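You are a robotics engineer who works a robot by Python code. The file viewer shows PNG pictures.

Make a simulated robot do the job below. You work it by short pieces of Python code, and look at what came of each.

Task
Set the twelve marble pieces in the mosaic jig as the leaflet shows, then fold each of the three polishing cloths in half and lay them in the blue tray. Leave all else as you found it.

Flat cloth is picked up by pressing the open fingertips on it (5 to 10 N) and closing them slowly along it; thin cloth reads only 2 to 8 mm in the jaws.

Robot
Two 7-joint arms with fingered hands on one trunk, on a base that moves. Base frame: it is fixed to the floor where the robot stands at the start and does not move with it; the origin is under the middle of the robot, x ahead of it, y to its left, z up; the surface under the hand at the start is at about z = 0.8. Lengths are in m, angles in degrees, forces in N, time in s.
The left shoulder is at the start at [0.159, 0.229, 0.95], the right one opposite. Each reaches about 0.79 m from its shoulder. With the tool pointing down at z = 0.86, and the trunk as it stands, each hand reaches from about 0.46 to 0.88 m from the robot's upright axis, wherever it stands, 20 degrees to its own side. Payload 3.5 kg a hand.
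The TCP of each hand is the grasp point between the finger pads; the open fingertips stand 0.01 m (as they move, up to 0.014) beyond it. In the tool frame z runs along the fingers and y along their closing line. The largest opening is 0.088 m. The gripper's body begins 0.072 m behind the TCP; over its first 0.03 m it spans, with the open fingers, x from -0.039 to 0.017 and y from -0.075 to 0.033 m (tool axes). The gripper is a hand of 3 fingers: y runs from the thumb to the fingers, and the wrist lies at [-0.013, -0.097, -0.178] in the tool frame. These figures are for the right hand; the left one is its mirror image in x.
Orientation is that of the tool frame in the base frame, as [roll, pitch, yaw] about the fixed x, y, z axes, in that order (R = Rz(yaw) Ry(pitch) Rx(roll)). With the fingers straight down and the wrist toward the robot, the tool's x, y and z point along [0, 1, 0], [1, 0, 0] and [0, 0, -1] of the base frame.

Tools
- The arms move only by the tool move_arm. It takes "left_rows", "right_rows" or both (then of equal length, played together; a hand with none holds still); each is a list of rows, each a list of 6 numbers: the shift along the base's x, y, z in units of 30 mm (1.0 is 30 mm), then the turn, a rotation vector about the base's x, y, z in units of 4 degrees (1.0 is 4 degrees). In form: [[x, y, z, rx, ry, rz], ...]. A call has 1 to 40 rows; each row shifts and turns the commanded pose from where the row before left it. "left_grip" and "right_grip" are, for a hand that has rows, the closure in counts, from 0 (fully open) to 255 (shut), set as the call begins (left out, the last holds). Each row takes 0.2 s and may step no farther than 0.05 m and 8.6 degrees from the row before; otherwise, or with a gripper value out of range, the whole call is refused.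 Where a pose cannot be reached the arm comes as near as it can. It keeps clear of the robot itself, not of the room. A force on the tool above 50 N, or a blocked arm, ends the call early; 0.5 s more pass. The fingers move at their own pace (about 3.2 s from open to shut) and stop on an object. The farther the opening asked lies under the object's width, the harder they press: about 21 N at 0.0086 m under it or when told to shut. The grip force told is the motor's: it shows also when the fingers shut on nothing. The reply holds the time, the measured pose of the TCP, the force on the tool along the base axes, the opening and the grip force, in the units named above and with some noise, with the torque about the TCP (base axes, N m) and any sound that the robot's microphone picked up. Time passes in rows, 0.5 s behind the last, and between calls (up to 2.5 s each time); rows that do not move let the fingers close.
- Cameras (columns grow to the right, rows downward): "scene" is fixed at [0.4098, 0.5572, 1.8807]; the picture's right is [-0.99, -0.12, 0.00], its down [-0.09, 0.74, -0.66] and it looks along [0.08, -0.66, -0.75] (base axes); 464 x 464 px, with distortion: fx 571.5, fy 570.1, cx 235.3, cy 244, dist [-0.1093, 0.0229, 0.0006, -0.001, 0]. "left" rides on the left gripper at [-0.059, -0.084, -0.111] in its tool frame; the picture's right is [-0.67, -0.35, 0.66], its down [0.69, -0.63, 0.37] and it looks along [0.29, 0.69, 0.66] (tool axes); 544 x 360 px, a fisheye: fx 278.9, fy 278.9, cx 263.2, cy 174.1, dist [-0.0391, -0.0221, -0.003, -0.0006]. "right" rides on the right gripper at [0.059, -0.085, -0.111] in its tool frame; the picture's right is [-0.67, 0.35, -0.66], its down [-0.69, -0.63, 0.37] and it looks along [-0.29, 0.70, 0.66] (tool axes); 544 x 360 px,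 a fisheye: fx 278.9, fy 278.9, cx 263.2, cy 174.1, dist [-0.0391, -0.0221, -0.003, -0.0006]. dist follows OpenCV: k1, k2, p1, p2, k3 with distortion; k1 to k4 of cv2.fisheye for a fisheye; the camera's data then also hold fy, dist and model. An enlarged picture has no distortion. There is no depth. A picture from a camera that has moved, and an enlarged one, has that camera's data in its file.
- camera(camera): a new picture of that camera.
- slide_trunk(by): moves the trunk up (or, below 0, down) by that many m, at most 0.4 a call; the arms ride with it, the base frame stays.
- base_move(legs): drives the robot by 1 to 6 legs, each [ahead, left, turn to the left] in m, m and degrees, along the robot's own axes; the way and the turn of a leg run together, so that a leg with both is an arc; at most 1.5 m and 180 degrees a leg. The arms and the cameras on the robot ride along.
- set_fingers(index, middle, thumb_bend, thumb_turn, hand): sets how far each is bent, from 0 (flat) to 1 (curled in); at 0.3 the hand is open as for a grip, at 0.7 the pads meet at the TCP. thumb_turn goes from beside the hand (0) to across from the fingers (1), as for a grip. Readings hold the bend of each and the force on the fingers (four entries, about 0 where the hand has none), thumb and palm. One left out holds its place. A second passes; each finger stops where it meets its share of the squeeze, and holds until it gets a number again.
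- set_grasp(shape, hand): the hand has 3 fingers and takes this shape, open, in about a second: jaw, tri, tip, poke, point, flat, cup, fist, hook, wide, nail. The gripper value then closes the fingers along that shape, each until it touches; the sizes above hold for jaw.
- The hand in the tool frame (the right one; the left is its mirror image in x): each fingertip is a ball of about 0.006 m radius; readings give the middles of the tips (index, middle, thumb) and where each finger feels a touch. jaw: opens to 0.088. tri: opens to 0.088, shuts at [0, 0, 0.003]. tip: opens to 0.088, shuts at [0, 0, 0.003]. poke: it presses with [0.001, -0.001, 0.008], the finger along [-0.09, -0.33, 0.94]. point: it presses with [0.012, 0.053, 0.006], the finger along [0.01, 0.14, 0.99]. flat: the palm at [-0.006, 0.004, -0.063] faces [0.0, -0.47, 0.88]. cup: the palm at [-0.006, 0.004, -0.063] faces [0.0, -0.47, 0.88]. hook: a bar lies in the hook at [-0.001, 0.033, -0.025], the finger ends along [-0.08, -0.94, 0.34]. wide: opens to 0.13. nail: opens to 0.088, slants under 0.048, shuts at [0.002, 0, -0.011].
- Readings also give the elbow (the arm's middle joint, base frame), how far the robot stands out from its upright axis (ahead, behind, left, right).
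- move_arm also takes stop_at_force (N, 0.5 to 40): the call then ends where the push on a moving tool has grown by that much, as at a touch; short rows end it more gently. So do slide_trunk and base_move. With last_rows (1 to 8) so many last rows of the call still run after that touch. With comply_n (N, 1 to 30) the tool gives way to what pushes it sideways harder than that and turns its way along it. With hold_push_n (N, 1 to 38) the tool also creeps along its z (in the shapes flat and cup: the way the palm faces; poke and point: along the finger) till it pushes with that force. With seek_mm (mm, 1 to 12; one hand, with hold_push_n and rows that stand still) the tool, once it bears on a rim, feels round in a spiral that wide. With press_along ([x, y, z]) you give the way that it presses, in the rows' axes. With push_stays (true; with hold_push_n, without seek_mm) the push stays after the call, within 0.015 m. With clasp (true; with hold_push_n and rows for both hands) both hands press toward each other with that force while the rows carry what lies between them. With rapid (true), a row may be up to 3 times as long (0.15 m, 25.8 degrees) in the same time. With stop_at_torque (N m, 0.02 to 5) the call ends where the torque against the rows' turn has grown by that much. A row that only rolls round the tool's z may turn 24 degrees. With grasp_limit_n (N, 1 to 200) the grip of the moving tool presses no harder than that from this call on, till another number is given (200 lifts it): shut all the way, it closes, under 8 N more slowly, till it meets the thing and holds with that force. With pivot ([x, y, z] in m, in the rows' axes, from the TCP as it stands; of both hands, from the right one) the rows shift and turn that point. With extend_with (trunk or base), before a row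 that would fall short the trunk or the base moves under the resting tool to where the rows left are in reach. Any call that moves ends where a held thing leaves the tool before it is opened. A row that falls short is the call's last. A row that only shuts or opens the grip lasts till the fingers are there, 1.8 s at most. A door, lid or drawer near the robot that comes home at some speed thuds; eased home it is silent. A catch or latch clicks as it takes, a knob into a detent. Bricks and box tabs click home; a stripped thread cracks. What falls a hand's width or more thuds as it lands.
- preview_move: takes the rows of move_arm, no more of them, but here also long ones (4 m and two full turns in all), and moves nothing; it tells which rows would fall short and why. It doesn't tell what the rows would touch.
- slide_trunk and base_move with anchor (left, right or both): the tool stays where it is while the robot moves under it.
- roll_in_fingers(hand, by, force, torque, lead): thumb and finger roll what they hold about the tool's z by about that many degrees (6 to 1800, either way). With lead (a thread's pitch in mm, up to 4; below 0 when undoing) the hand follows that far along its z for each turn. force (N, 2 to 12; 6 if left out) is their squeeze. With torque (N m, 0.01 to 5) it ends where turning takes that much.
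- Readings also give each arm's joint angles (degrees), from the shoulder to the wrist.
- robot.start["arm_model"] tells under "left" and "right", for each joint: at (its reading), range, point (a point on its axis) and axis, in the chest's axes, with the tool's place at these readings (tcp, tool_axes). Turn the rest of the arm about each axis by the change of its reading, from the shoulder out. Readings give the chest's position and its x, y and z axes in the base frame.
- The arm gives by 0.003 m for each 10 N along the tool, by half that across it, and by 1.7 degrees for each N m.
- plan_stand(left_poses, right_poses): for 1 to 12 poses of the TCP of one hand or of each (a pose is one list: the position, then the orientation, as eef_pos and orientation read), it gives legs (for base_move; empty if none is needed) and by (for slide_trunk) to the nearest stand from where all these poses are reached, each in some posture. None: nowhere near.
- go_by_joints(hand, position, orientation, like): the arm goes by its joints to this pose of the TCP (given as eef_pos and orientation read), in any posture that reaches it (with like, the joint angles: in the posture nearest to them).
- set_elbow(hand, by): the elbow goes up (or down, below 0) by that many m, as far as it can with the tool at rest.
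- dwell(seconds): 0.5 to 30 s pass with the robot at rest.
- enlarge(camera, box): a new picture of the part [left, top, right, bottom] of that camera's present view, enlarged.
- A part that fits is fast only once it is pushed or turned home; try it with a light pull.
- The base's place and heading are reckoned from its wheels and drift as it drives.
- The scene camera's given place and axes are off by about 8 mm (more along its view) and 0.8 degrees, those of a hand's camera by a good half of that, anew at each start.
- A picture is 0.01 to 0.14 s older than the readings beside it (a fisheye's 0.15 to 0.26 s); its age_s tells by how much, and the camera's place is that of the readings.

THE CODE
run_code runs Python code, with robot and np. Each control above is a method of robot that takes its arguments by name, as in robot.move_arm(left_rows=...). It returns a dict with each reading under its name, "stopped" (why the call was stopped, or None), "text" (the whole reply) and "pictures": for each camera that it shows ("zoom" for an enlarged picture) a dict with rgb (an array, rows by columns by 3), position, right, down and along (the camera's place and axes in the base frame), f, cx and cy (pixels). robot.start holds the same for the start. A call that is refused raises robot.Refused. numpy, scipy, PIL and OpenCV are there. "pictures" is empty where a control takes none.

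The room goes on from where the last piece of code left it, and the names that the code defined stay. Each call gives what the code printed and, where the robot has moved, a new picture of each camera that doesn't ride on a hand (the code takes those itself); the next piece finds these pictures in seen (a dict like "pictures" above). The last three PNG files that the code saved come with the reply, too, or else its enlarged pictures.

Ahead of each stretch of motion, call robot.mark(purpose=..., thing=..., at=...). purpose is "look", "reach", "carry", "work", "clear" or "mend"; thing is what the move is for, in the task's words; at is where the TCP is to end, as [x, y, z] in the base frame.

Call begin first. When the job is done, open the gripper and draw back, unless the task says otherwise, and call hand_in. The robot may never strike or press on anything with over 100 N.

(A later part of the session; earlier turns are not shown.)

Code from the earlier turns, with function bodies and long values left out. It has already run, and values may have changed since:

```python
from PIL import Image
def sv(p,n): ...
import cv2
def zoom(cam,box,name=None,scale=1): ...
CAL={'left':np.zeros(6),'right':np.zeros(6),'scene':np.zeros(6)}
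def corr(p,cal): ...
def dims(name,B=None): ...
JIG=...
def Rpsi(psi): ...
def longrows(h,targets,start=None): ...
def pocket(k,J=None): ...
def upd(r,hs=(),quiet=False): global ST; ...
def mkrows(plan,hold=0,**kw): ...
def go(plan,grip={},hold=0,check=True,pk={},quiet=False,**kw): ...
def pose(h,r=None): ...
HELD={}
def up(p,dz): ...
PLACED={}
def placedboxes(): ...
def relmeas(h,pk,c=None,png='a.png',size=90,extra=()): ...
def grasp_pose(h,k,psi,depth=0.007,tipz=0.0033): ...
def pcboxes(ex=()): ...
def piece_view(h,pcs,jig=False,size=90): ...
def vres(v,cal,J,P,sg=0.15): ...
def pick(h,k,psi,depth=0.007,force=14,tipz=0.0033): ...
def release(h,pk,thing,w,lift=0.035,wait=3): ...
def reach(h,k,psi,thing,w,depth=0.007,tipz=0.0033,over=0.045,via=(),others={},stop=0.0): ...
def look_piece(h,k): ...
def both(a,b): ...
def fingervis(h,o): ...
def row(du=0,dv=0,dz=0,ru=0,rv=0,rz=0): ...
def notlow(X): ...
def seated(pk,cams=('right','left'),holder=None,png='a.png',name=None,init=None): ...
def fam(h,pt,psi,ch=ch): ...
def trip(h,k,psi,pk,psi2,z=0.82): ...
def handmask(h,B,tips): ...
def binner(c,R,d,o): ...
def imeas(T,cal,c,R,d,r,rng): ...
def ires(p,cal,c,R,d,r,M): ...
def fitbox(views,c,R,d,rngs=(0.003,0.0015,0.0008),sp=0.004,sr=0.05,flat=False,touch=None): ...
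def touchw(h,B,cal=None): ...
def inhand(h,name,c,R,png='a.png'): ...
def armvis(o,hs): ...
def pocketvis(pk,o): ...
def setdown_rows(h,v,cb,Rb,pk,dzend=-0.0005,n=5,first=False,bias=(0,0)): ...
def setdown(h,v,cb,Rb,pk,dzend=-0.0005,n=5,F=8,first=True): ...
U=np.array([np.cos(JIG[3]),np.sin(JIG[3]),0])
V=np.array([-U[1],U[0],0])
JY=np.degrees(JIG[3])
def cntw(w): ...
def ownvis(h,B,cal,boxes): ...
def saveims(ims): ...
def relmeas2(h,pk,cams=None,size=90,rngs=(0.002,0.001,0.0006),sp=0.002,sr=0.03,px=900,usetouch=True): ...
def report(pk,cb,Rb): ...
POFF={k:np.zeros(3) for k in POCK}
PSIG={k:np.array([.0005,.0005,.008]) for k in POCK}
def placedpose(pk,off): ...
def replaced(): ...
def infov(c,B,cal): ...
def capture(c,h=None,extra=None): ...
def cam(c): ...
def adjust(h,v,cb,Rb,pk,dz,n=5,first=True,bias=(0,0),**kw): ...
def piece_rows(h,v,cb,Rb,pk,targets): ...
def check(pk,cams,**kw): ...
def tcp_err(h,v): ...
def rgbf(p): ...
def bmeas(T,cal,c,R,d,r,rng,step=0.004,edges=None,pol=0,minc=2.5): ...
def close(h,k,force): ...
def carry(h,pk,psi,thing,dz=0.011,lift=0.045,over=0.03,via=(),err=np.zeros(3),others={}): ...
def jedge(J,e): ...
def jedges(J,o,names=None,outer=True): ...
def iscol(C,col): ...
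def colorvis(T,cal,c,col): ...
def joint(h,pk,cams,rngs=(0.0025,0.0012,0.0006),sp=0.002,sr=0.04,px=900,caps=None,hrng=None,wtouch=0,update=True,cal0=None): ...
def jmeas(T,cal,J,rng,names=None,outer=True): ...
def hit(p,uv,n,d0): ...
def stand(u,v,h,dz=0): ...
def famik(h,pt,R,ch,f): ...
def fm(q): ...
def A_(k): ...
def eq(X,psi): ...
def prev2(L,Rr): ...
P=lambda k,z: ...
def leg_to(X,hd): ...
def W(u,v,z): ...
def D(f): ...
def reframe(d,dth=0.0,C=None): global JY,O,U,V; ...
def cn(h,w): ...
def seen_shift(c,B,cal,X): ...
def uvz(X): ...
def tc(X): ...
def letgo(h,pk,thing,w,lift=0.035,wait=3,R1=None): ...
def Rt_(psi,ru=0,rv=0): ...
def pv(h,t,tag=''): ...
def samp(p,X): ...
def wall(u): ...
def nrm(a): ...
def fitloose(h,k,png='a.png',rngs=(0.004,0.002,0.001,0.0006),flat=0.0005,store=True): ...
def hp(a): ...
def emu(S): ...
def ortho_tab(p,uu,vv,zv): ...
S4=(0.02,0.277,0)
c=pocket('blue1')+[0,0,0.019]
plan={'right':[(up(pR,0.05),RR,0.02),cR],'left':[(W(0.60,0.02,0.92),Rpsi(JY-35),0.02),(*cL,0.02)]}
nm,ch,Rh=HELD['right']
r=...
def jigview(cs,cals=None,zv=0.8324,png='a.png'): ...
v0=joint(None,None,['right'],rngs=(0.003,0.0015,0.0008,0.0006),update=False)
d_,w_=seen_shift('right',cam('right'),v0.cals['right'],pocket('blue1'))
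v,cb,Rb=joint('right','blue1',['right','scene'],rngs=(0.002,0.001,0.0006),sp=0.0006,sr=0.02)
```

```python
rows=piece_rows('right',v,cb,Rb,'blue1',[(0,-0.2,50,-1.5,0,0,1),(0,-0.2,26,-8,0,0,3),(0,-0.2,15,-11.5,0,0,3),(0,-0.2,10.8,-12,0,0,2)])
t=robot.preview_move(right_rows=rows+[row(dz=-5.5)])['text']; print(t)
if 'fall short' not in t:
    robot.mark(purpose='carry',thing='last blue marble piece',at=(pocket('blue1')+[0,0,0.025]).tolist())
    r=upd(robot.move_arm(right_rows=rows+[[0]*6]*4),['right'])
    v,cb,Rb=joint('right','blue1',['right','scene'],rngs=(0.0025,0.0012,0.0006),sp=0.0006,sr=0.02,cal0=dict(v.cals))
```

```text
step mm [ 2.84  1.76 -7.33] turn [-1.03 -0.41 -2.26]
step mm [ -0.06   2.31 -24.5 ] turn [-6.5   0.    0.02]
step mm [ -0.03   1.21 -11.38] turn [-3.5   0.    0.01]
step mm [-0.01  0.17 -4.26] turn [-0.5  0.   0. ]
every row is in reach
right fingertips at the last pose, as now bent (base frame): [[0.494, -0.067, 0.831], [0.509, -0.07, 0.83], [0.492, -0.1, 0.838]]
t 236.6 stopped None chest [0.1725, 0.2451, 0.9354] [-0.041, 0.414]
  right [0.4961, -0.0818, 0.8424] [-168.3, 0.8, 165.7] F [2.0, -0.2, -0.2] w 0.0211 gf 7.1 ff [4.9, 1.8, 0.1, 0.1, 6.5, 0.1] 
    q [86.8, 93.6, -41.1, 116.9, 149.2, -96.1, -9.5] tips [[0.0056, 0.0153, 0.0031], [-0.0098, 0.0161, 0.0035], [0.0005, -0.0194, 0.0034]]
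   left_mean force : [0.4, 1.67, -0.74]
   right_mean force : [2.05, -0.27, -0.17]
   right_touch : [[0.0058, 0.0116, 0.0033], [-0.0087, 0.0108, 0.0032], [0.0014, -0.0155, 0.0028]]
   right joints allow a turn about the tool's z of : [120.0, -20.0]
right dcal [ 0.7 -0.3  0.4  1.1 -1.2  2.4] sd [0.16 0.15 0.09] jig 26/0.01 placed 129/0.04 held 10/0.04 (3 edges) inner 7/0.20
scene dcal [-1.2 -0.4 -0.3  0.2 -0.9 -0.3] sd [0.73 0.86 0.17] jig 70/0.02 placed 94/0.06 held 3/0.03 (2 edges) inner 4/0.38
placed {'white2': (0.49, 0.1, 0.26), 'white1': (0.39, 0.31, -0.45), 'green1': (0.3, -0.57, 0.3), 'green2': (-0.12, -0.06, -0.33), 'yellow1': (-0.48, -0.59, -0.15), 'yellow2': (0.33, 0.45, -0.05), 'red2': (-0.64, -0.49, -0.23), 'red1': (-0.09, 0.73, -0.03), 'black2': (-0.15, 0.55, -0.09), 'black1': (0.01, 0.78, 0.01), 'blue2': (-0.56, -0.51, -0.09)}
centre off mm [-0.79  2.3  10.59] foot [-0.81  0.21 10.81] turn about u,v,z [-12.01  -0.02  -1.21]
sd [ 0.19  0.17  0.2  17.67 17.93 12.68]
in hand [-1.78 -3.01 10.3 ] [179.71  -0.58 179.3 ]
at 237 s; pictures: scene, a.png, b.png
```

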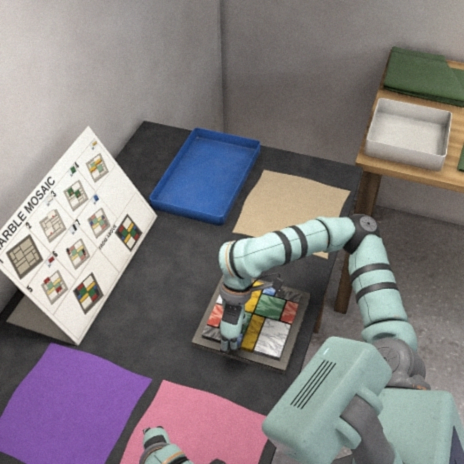

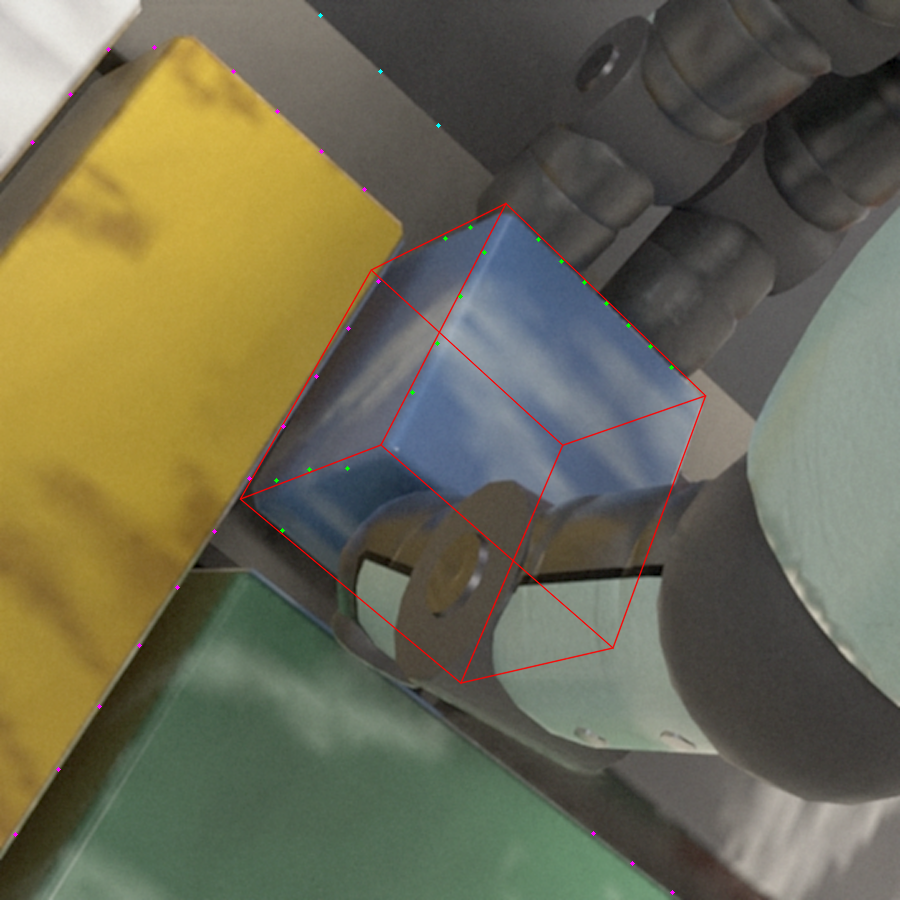

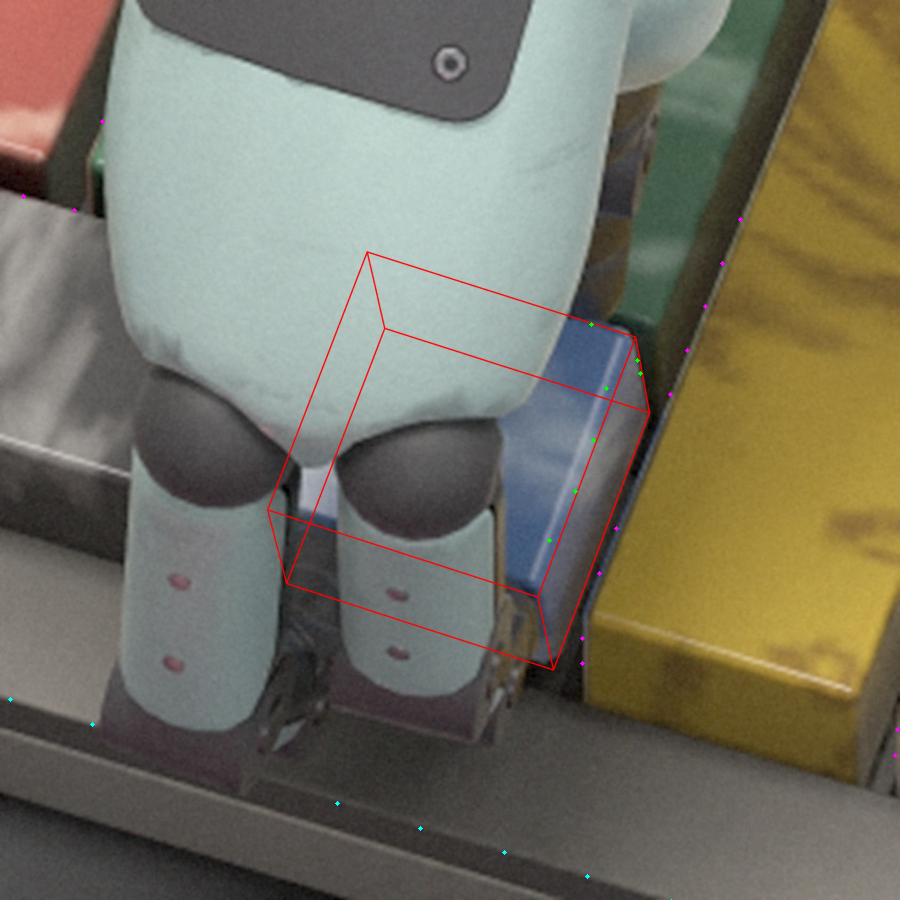

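```python
rows=piece_rows('right',v,cb,Rb,'blue1',[(-0.1,-0.1,9.8,-12,0,-0.2,2),(-0.1,-0.1,9.8,-12,0,-0.2,1),(-0.1,0.0,5.7,-12,0,-0.2,3)])
r=upd(robot.move_arm(right_rows=rows+[[0]*6]*3,stop_at_force=7),['right'])
v,cb,Rb=joint('right','blue1',['right','scene'],rngs=(0.0015,0.001,0.0006),sp=0.0006,sr=0.02,cal0=dict(v.cals))
```

```text
step mm [ 0.62 -0.35 -1.  ] turn [0.02 0.12 1.  ]
step mm [0. 0. 0.] turn [0. 0. 0.]
step mm [-0.01  0.1  -4.1 ] turn [0. 0. 0.]
t 238.6 stopped None chest [0.1725, 0.2451, 0.9354] [-0.041, 0.414]
  right [0.4965, -0.0819, 0.8372] [-168.4, 0.7, 166.4] F [1.9, 1.1, -1.5] w 0.0211 gf 6.9 ff [4.9, 1.6, 0.1, 0.0, 6.6, 0.0] 
    q [86.0, 93.3, -41.1, 116.8, 148.8, -95.7, -10.7] tips [[0.0056, 0.0153, 0.0031], [-0.0098, 0.0161, 0.0035], [0.0005, -0.0194, 0.0034]]
   left_mean force : [0.41, 1.65, -0.73]
   right_mean force : [1.87, 1.13, -1.57]
   right_touch : [[0.0063, 0.0113, 0.0032], [-0.0083, 0.0111, 0.0035], [0.0009, -0.0151, 0.003]]
   right joints allow a turn about the tool's z of : [120.0, -20.0]
right dcal [ 0.6 -0.4  0.3  1.3 -1.   2.4] sd [0.15 0.15 0.08] jig 26/0.01 placed 128/0.04 held 9/0.01 (3 edges) inner 5/0.06
scene dcal [-1.4 -0.5 -0.4  0.3 -1.1 -0.1] sd [0.72 0.76 0.17] jig 75/0.02 placed 92/0.06 held 3/0.01 (2 edges) inner 4/0.38
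placed {'white2': (0.49, 0.1, 0.26), 'white1': (0.39, 0.31, -0.45), 'green1': (0.3, -0.59, 0.31), 'green2': (-0.13, -0.07, -0.35), 'yellow1': (-0.48, -0.61, -0.15), 'yellow2': (0.34, 0.44, -0.07), 'red2': (-0.61, -0.51, -0.28), 'red1': (-0.09, 0.71, -0.03), 'black2': (-0.19, 0.54, -0.09), 'black1': (-0.0, 0.81, 0.01), 'blue2': (-0.58, -0.53, -0.12)}
centre off mm [-0.25  2.34  5.31] foot [-0.25  0.27  5.53] turn about u,v,z [-11.97  -0.06  -0.62]
sd [ 0.17  0.15  0.19 17.38 17.26 12.28]
in hand [-1.88 -2.98 10.32] [179.7   -0.53 179.56]
at 239 s; pictures: scene, a.png, b.png
```

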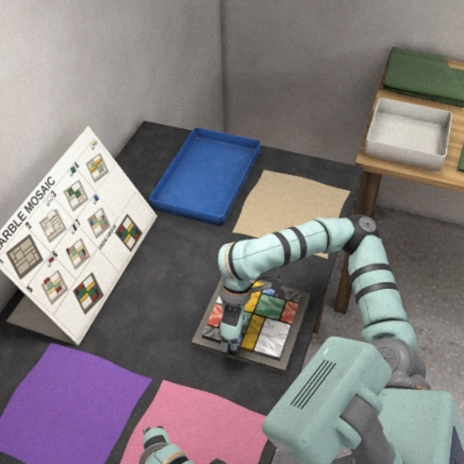

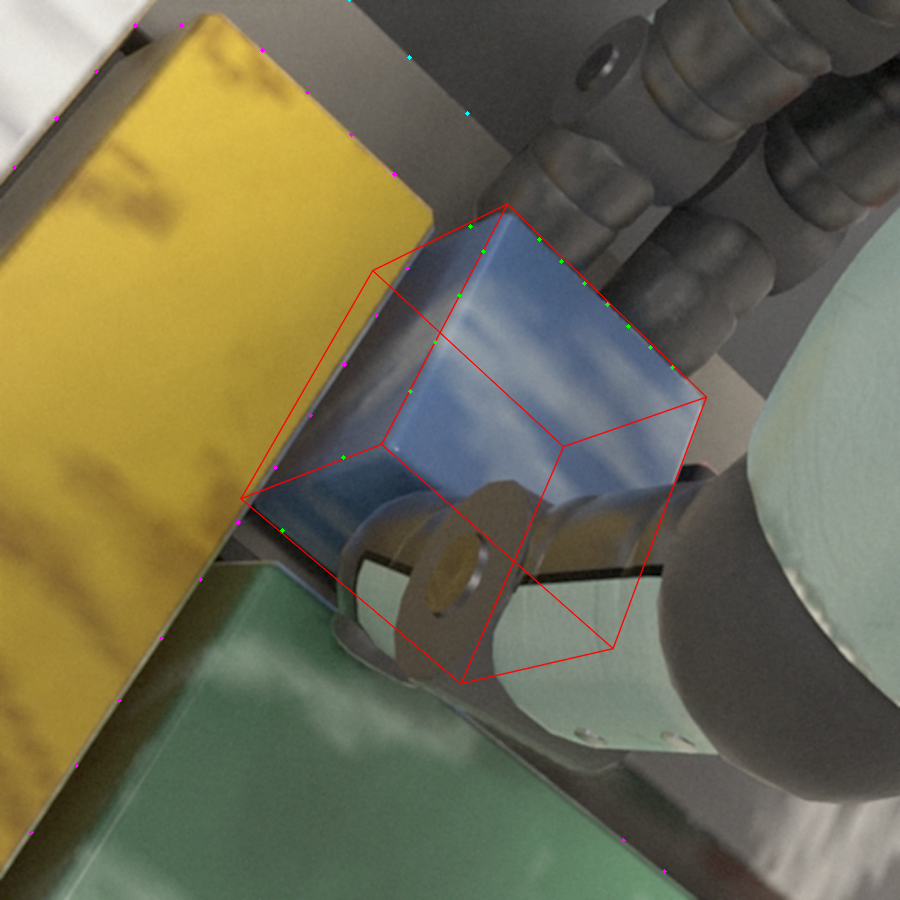

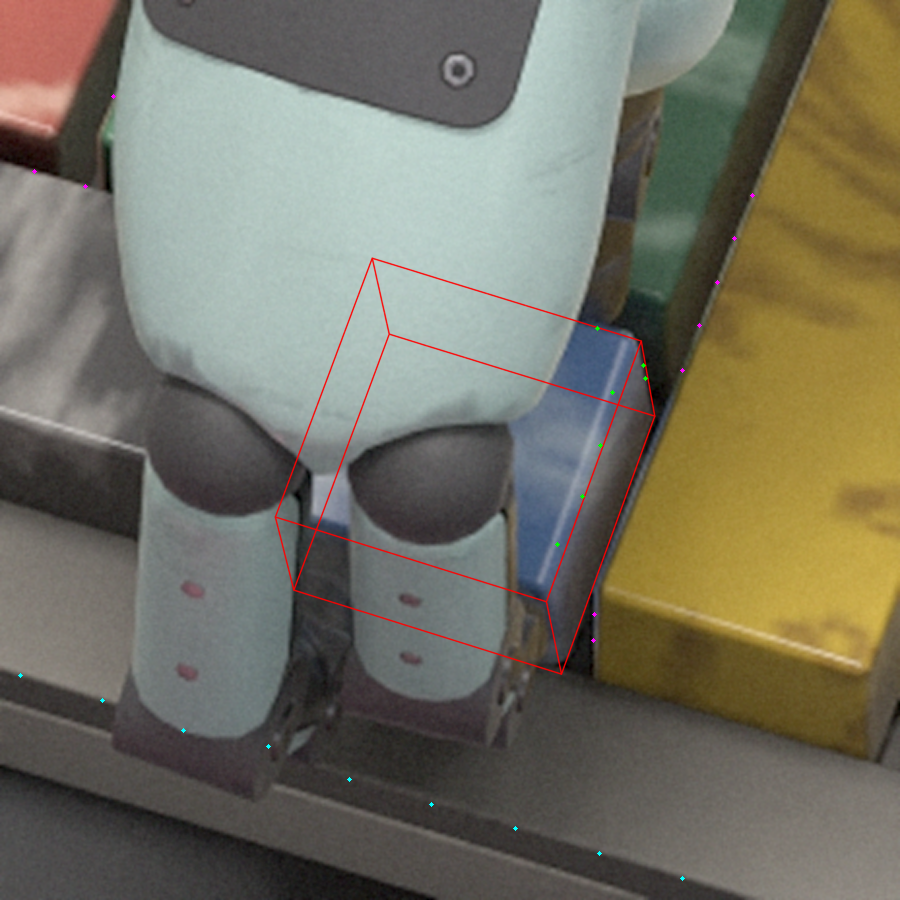

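```python
r=letgo('right','blue1','last blue marble piece',0.036,lift=0.04)
check('blue1',['right','scene'],cal0=dict(v.cals))
```

```text
t 241.3 stopped None chest [0.1724, 0.2451, 0.9354] [-0.041, 0.414]
  right [0.4969, -0.0824, 0.8771] [-168.4, 0.7, 166.4] F [0.9, 0.3, -1.7] w 0.0346 gf 0.2 ff [0.0, 0.0, 0.0, 0.1, 0.0, 0.1] 
    q [92.6, 92.7, -41.0, 113.7, 155.2, -103.2, -5.8] tips [[0.0053, 0.0239, 0.0043], [-0.0089, 0.0241, 0.0021], [-0.0006, -0.0249, 0.003]]
   right joints allow a turn about the tool's z of : [130.0, -10.0]
right dcal [ 0.4 -0.3  1.   0.6 -1.1  2.9] sd [0.15 0.15 0.09] jig 43/0.01 placed 162/0.03
scene dcal [-1.4 -0.  -0.5 -0.1 -1.1  0.1] sd [0.67 0.78 0.16] jig 73/0.02 placed 123/0.05
placed {'white2': (0.53, 0.11, 0.22), 'white1': (0.39, 0.31, -0.46), 'green1': (0.31, -0.55, 0.34), 'green2': (-0.11, -0.08, -0.35), 'yellow1': (-0.44, -0.62, -0.16), 'yellow2': (0.42, 0.43, -0.1), 'red2': (-0.64, -0.51, -0.31), 'red1': (-0.09, 0.68, -0.02), 'black2': (-0.23, 0.54, -0.08), 'black1': (-0.03, 0.76, -0.0), 'blue2': (-0.59, -0.53, -0.1), 'blue1': (-0.13, 0.15, -0.1)}
centre off mm [-0.1   0.21 -0.23] foot [-0.19  0.23 -0.23] turn about u,v,z [ 0.08  0.49 -0.28]
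['12 pts 4 edges med 0.01 | inner 8 med 0.09', '4 pts 3 edges med 0.02 | inner 6 med 0.06'] [ 0.1  0.1  0.1 25.4 15.6  7.6]
at 241 s; pictures: scene, a.png, b.png
```

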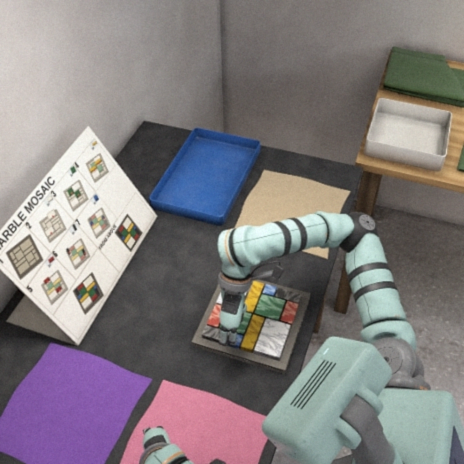

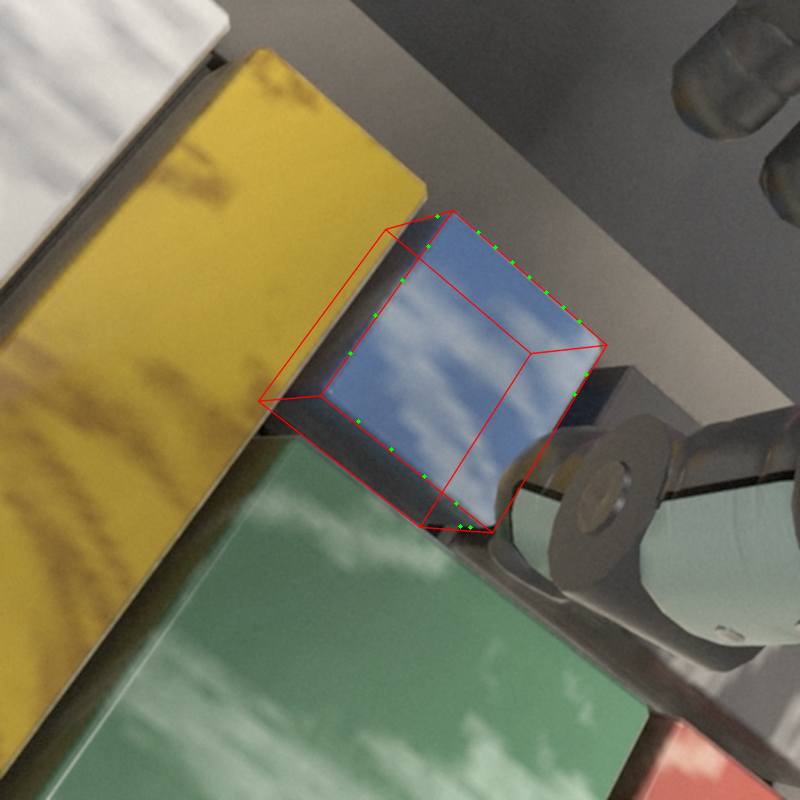

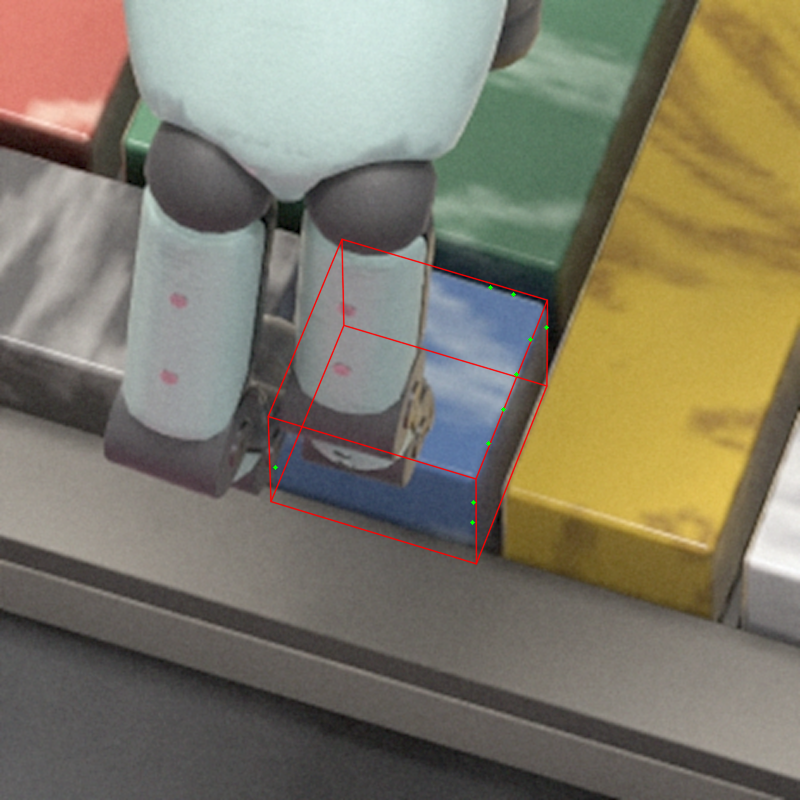

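```python
POFF['blue1']=np.array([-0.0001,0.0002,-0.002]); PSIG['blue1']=np.array([0.0002,0.0002,0.005]); replaced()
def tabview(ps,ur,vr,zv=0.801,res=0.001,step=0.05,png='a.png',pts=(),scale=1):
    uu,vv=np.meshgrid(np.arange(ur[1],ur[0],-res),np.arange(vr[1],vr[0],-res),indexing='ij')
    ims=[]
    for B in ps:
        im=ortho_tab(B,uu,vv,zv).copy()
        if scale!=1: im=cv2.resize(im,None,fx=scale,fy=scale,interpolation=cv2.INTER_CUBIC)
        rs=res/scale; ov=im.copy()
        for u in np.arange(np.ceil(ur[0]/step)*step,ur[1],step):
            y=int((ur[1]-u)/rs); cv2.line(ov,(0,y),(im.shape[1],y),(255,255,0),1); cv2.putText(im,'%.2f'%u,(2,y-2),0,0.35,(255,255,0)); cv2.putText(ov,'%.2f'%u,(2,y-2),0,0.35,(255,255,0))
        for v_ in np.arange(np.ceil(vr[0]/step)*step,vr[1],step):
            x=int((vr[1]-v_)/rs); cv2.line(ov,(x,0),(x,im.shape[0]),(255,255,0),1); cv2.putText(im,'%.2f'%v_,(x+2,10),0,0.35,(255,255,0)); cv2.putText(ov,'%.2f'%v_,(x+2,10),0,0.35,(255,255,0))
        im=cv2.addWeighted(im,0.65,ov,0.35,0)
        for (u,v_) in pts: cv2.circle(im,(int((vr[1]-v_)/rs),int((ur[1]-u)/rs)),3,(0,255,0),-1)
        ims.append(im)
    Image.fromarray(np.hstack(ims)).save(png)
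CAL['scene']=v.cals['scene'].copy()
PS=[corr(cam(c_),CAL[c_]) for c_ in ('scene','left','right')]
tabview(PS,(0.33,0.96),(0.08,0.50))
sv(cam('left'),'b.png'); sv(cam('right'),'c.png')
```

```text
at 241 s; pictures: a.png, b.png, c.png
```

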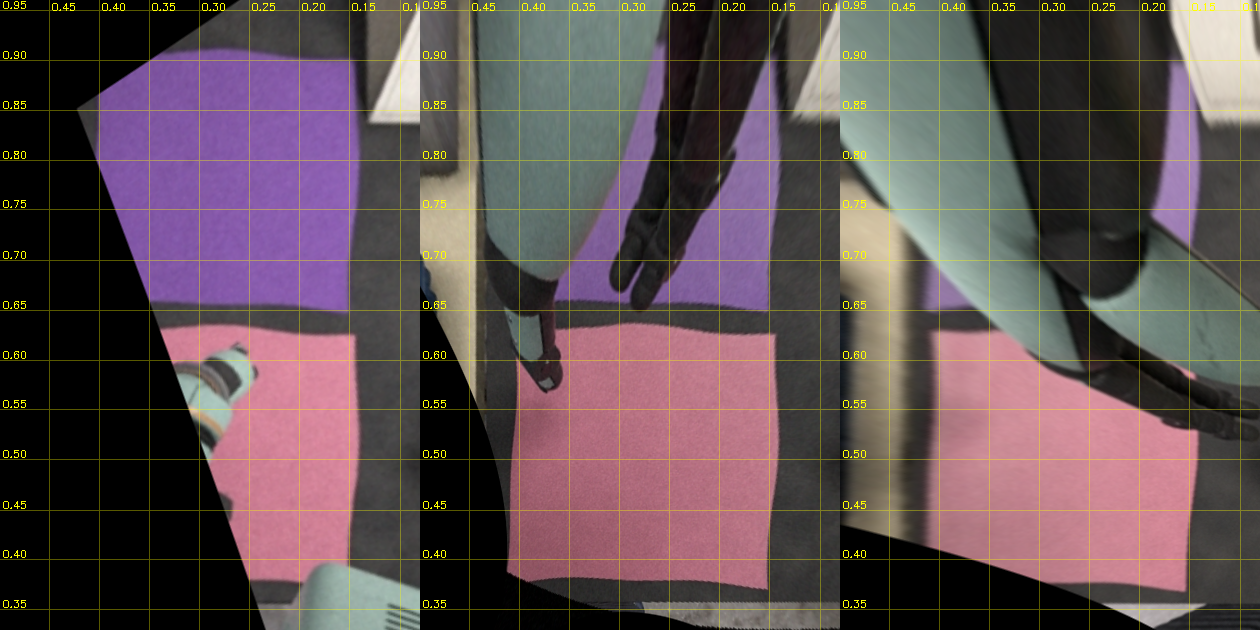

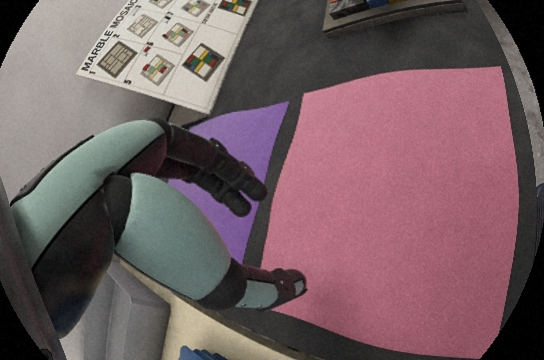

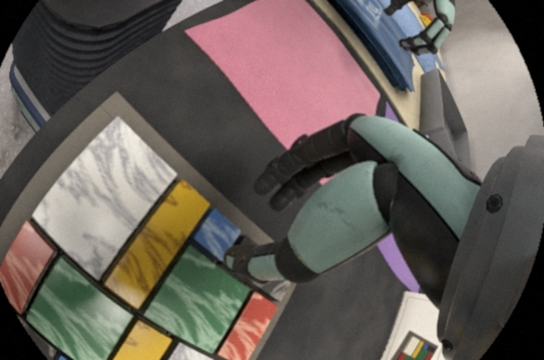

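```python
R0_=Rpsi(JY)
PR,PL=W(0.5005,0.168,0.8150),W(0.5055,0.379,0.8150)
planA={'right':[(up(PR,0.055)-0.03*V,Rpsi(JY+12)),(up(PR,0.022),R0_,0.016),(PR,R0_,0.012)],'left':[(up(PL,0.055),R0_,0.008),(up(PL,0.022),R0_,0.012),(PL,R0_,0.012)]}
rows=mkrows(planA,3,w=8.0); print(len(rows['left_rows']),robot.preview_move(**rows)['text'])
def pv2(tl,tr,tag=''):
    print(tag,robot.preview_move(left_rows=longrows('left',tl),right_rows=longrows('right',tr))['text'].split('\n')[0:2])
def pair(u,vc,z,sep=0.211,R=None):
    R=Rpsi(JY) if R is None else R
    return (W(u,vc+sep/2,z),R),(W(u,vc-sep/2,z),R)
seq=[pair(0.5,0.274,0.87),pair(0.5,0.274,0.808),pair(0.52,0.274,0.9),pair(0.56,0.274,0.99),pair(0.62,0.274,0.97),pair(0.70,0.274,0.92),pair(0.80,0.274,0.82),pair(0.83,0.274,0.83),pair(0.78,0.274,0.90)]
pv2([s[0] for s in seq],[s[1] for s in seq])
```

```text
20 every row is in reach
left fingertips at the last pose, as now bent (base frame): [[0.602, 0.253, 0.811], [0.605, 0.266, 0.812], [0.547, 0.27, 0.812]]
right fingertips at the last pose, as now bent (base frame): [[0.548, 0.058, 0.811], [0.545, 0.045, 0.812], [0.499, 0.064, 0.812]]
 ['every row is in reach', 'left fingertips at the last pose, as now bent (base frame): [[0.871, 0.193, 0.896], [0.874, 0.207, 0.897], [0.815, 0.211, 0.897]]']
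at 241 s; pictures: scene
```

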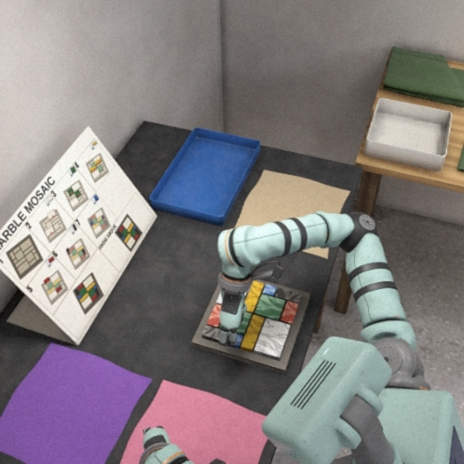

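```python
robot.mark(purpose='reach',thing='pink polishing cloth',at=up(PR,-0.005).tolist())
r=go(planA,{'right':cn('right',0.044),'left':cn('left',0.044)},hold=1,pk=dict(w=8.0))
if r is not None and r['stopped'] is None:
    Z=[[0]*6]*6
    r=upd(robot.move_arm(left_rows=Z,right_rows=Z,hold_push_n=7),['left','right'])
    print(tc(pose('left')[0]),tc(pose('right')[0]))
    print([l for l in r['text'].split('\n') if 'push' in l or 'note' in l])
    zoom('left',[170,130,350,310],'a.png',2); zoom('right',[180,130,360,310],'b.png',2)
```

```text
t 245.2 stopped None chest [0.1725, 0.2457, 0.9354] [-0.041, 0.414]
  right [0.5237, 0.0587, 0.8152] [179.9, 0.2, 77.6] F [2.2, -0.1, 0.5] w 0.0426 gf 0.0 ff [0.0, 0.0, 0.1, 0.1, 0.1, 0.1] 
    q [117.3, 68.3, -71.1, 140.4, 105.7, -113.6, 136.7] tips [[0.0055, 0.0283, 0.0037], [-0.009, 0.0277, 0.0031], [-0.0004, -0.0282, 0.0027]]
  left [0.5751, 0.264, 0.8147] [-179.9, -0.1, 77.4] F [-0.2, 1.4, -0.7] w 0.0445 gf 0.1 ff [0.0, 0.0, 0.0, 0.1, 0.1, 0.1] 
    q [120.5, 67.3, -75.1, 138.2, 103.3, -109.0, 133.6] tips [[-0.005, 0.0276, 0.0047], [0.009, 0.0279, 0.0029], [0.0003, -0.029, 0.0025]]
   left joints allow a turn about the tool's z of : [140.0, -60.0]
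   right joints allow a turn about the tool's z of : [50.0, -140.0]
t 246.6 stopped None chest [0.171, 0.2462, 0.9358] [-0.041, 0.414]
  left [0.5754, 0.2643, 0.8106] [179.9, -0.1, 77.5] F [-0.4, 0.9, 8.1] w 0.0444 gf 0.0 ff [0.0, 0.1, 0.1, 0.0, 0.0, 0.0] 
    q [119.6, 67.1, -75.4, 138.2, 102.0, -108.9, 133.8] tips [[-0.0051, 0.0277, 0.0029], [0.009, 0.0279, 0.0029], [0.0003, -0.029, 0.0025]]
  right [0.5237, 0.059, 0.8105] [179.8, 0.2, 77.6] F [2.3, 0.3, 6.8] w 0.0438 gf 0.1 ff [0.0, 0.0, 0.0, 0.0, 0.1, 0.0] 
    q [116.3, 68.0, -71.5, 140.4, 104.2, -113.4, 136.7] tips [[0.0055, 0.0283, 0.0037], [-0.0107, 0.0284, 0.0027], [-0.0004, -0.0282, 0.0027]]
   left_mean force : [-0.06, 0.72, 4.56]
   right_mean force : [1.77, -0.25, 4.03]
   left joints allow a turn about the tool's z of : [140.0, -60.0]
   right joints allow a turn about the tool's z of : [50.0, -140.0]
[0.50562016 0.3799539  0.81071051] [0.50029632 0.16858002 0.81025532]
[]
at 247 s; pictures: scene, a.png, b.png
```

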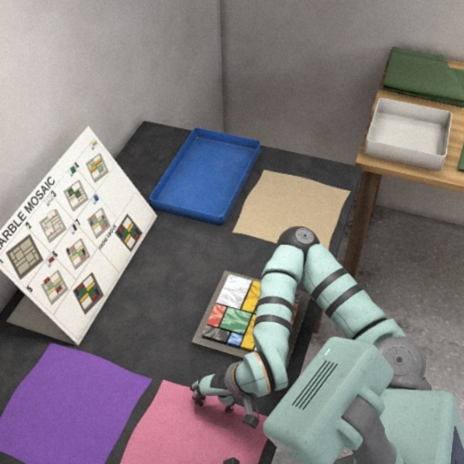

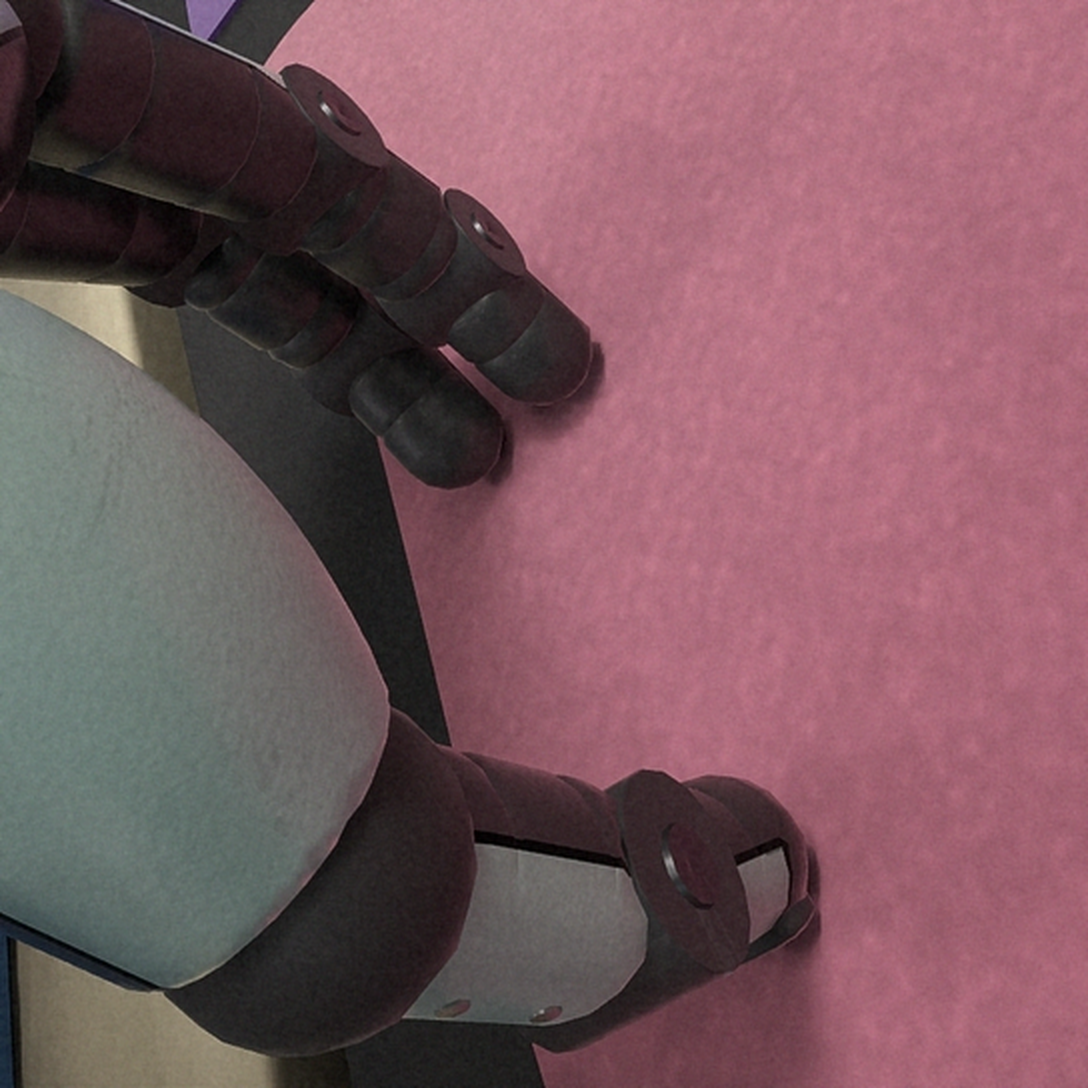

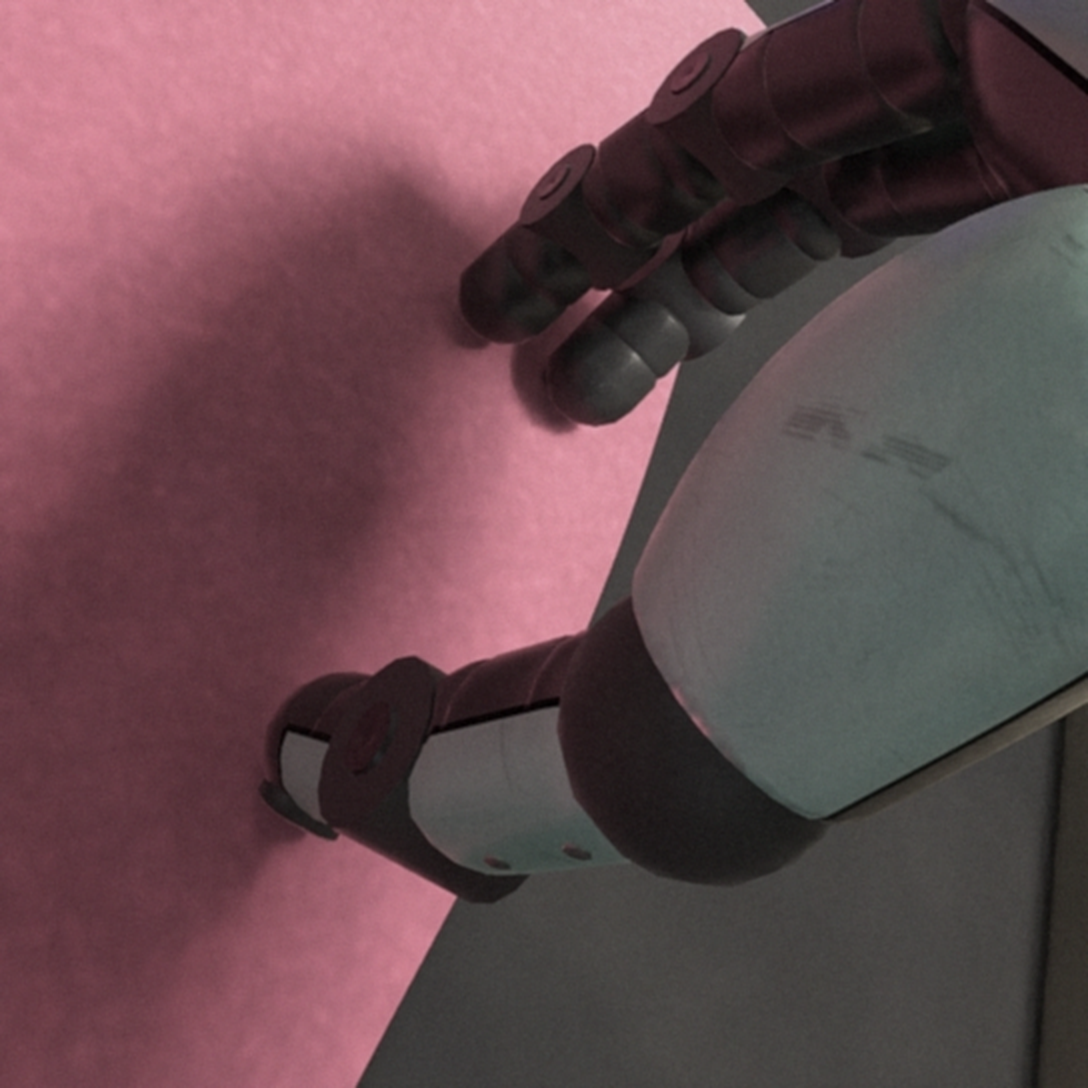

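```python
robot.mark(purpose='work',thing='pink polishing cloth: pinch its middle line',at=pose('right')[0].tolist())
Z=[[0]*6]*10
r=upd(robot.move_arm(left_rows=Z,right_rows=Z,left_grip=255,right_grip=255,hold_push_n=7,grasp_limit_n=15),['left','right'])
print(tc(pose('left')[0]),tc(pose('right')[0]))
sv(cam('left'),'a.png'); sv(cam('right'),'b.png'); zoom('scene',[100,330,290,464],'c.png',2)
```

```text
t 251.5 stopped None chest [0.1719, 0.246, 0.9355] [-0.041, 0.414]
  left [0.5755, 0.2644, 0.8106] [179.8, 0.1, 77.5] F [2.3, -0.6, 6.8] w 0.0123 gf 15.2 ff [0.0, 0.0, 0.0, 0.0, 0.0, 0.0] 
    q [119.7, 67.2, -75.4, 138.4, 101.9, -108.8, 133.9] tips [[-0.0064, 0.012, 0.0035], [0.0105, 0.0144, 0.0018], [-0.002, -0.0005, -0.0008]]
  right [0.5244, 0.059, 0.8117] [179.6, 0.2, 77.7] F [4.0, 0.0, 5.6] w 0.0043 gf 14.8 ff [0.0, 0.0, 0.0, 0.0, 0.0, 0.0] 
    q [116.6, 68.1, -71.4, 140.5, 104.4, -113.4, 136.7] tips [[0.0037, 0.005, 0.0023], [-0.0088, 0.0053, 0.0034], [0.0007, -0.0074, 0.0008]]
   left_mean force : [2.33, 0.55, 7.21]
   right_mean force : [4.21, -0.43, 7.41]
   left joints allow a turn about the tool's z of : [140.0, -60.0]
   right joints allow a turn about the tool's z of : [50.0, -140.0]
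[0.50573759 0.38000319 0.81068525] [0.50080017 0.16879344 0.81160237]
at 251 s; pictures: scene, a.png, b.png, c.png
```

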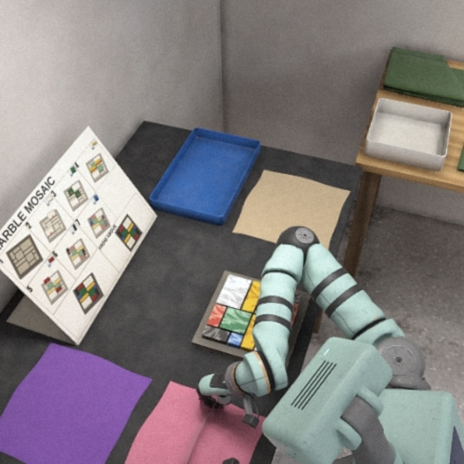

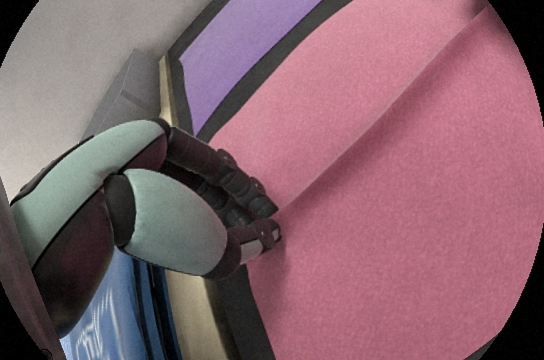

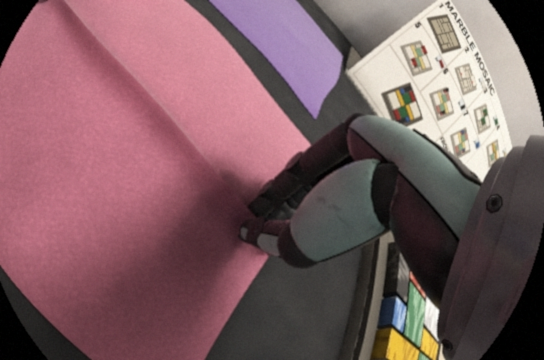

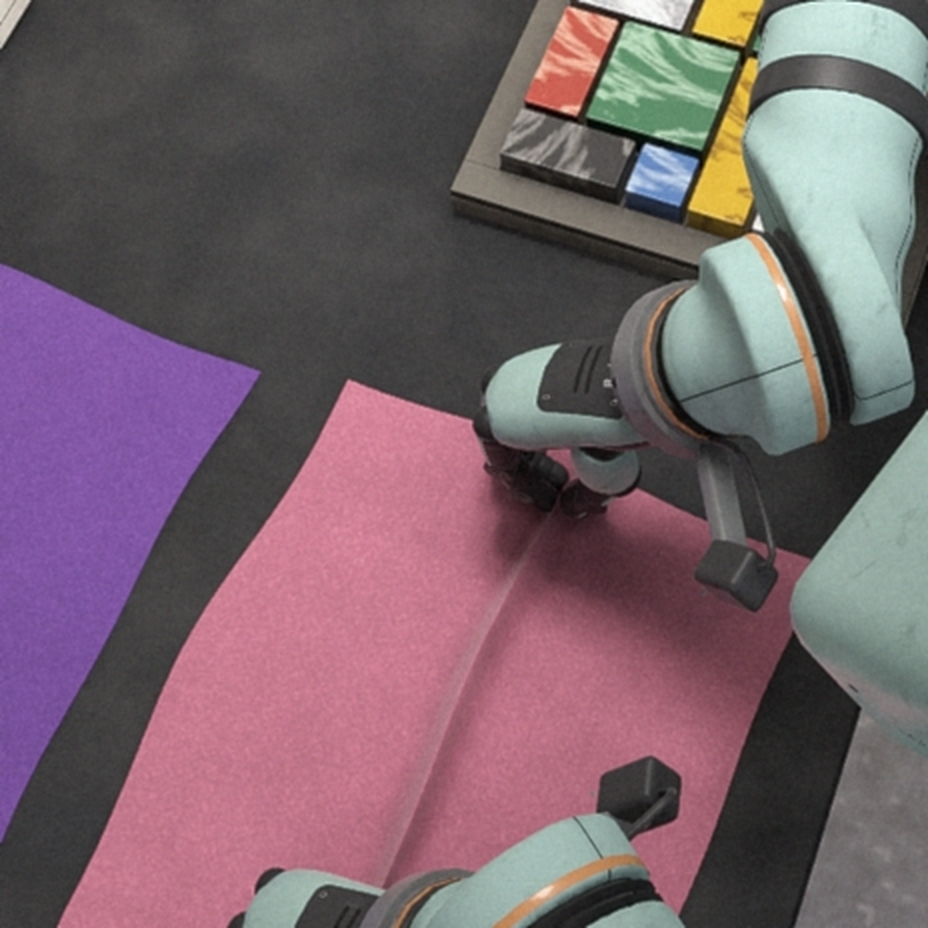

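```python
zoom('left',[220,165,330,275],'a.png',2); zoom('right',[200,165,310,275],'b.png',2); print(r['text'][-1500:])
```

```text
t: 251.5
left_eef_pos: [0.5755, 0.2644, 0.8106]
left_orientation: [179.8, 0.1, 77.5]
left_force: [2.3, -0.6, 6.8]
left_mean force: [2.33, 0.55, 7.21]
left_ft_torque: [-0.15, -0.03, -0.18]
left_grip_width: 0.0123
left_gripper_force: 15.2
left_shape: jaw
left_bend: [0.66, 0.64, 0.75, 1.0]
left_finger forces: [0.0, 0.0, 0.0, 0.0, 0.0, 0.0]
left_fingertips: [[-0.0064, 0.012, 0.0035], [0.0105, 0.0144, 0.0018], [-0.002, -0.0005, -0.0008]]
left_joint angles: [119.7, 67.2, -75.4, 138.4, 101.9, -108.8, 133.9]
left_elbow: [0.547, 0.577, 1.013]
right_eef_pos: [0.5244, 0.059, 0.8117]
right_orientation: [179.6, 0.2, 77.7]
right_force: [4.0, 0.0, 5.6]
right_mean force: [4.21, -0.43, 7.41]
right_ft_torque: [0.12, -0.02, 0.06]
right_grip_width: 0.0043
right_gripper_force: 14.8
right_shape: wide
right_bend: [0.71, 0.7, 0.66, 1.0]
right_finger forces: [0.0, 0.0, 0.0, 0.0, 0.0, 0.0]
right_fingertips: [[0.0037, 0.005, 0.0023], [-0.0088, 0.0053, 0.0034], [0.0007, -0.0074, 0.0008]]
right_joint angles: [116.6, 68.1, -71.4, 140.5, 104.4, -113.4, 136.7]
right_elbow: [0.378, -0.215, 1.003]
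left joints allow a turn about the tool's z of: [140.0, -60.0]
right joints allow a turn about the tool's z of: [50.0, -140.0]
trunk travel left (down, up): [-0.041, 0.414]
robot x, y, heading: [0.0704, 0.2702, -11.8]
stands out: [0.54, 0.25, 0.46, 0.47]
chest position: [0.1719, 0.246, 0.9355]
chest axes: [[0.8803, -0.1857, -0.4365], [0.2063, 0.9785, -0.0001], [0.4272, -0.0899, 0.8997]]
at 251 s; pictures: a.png, b.png
```

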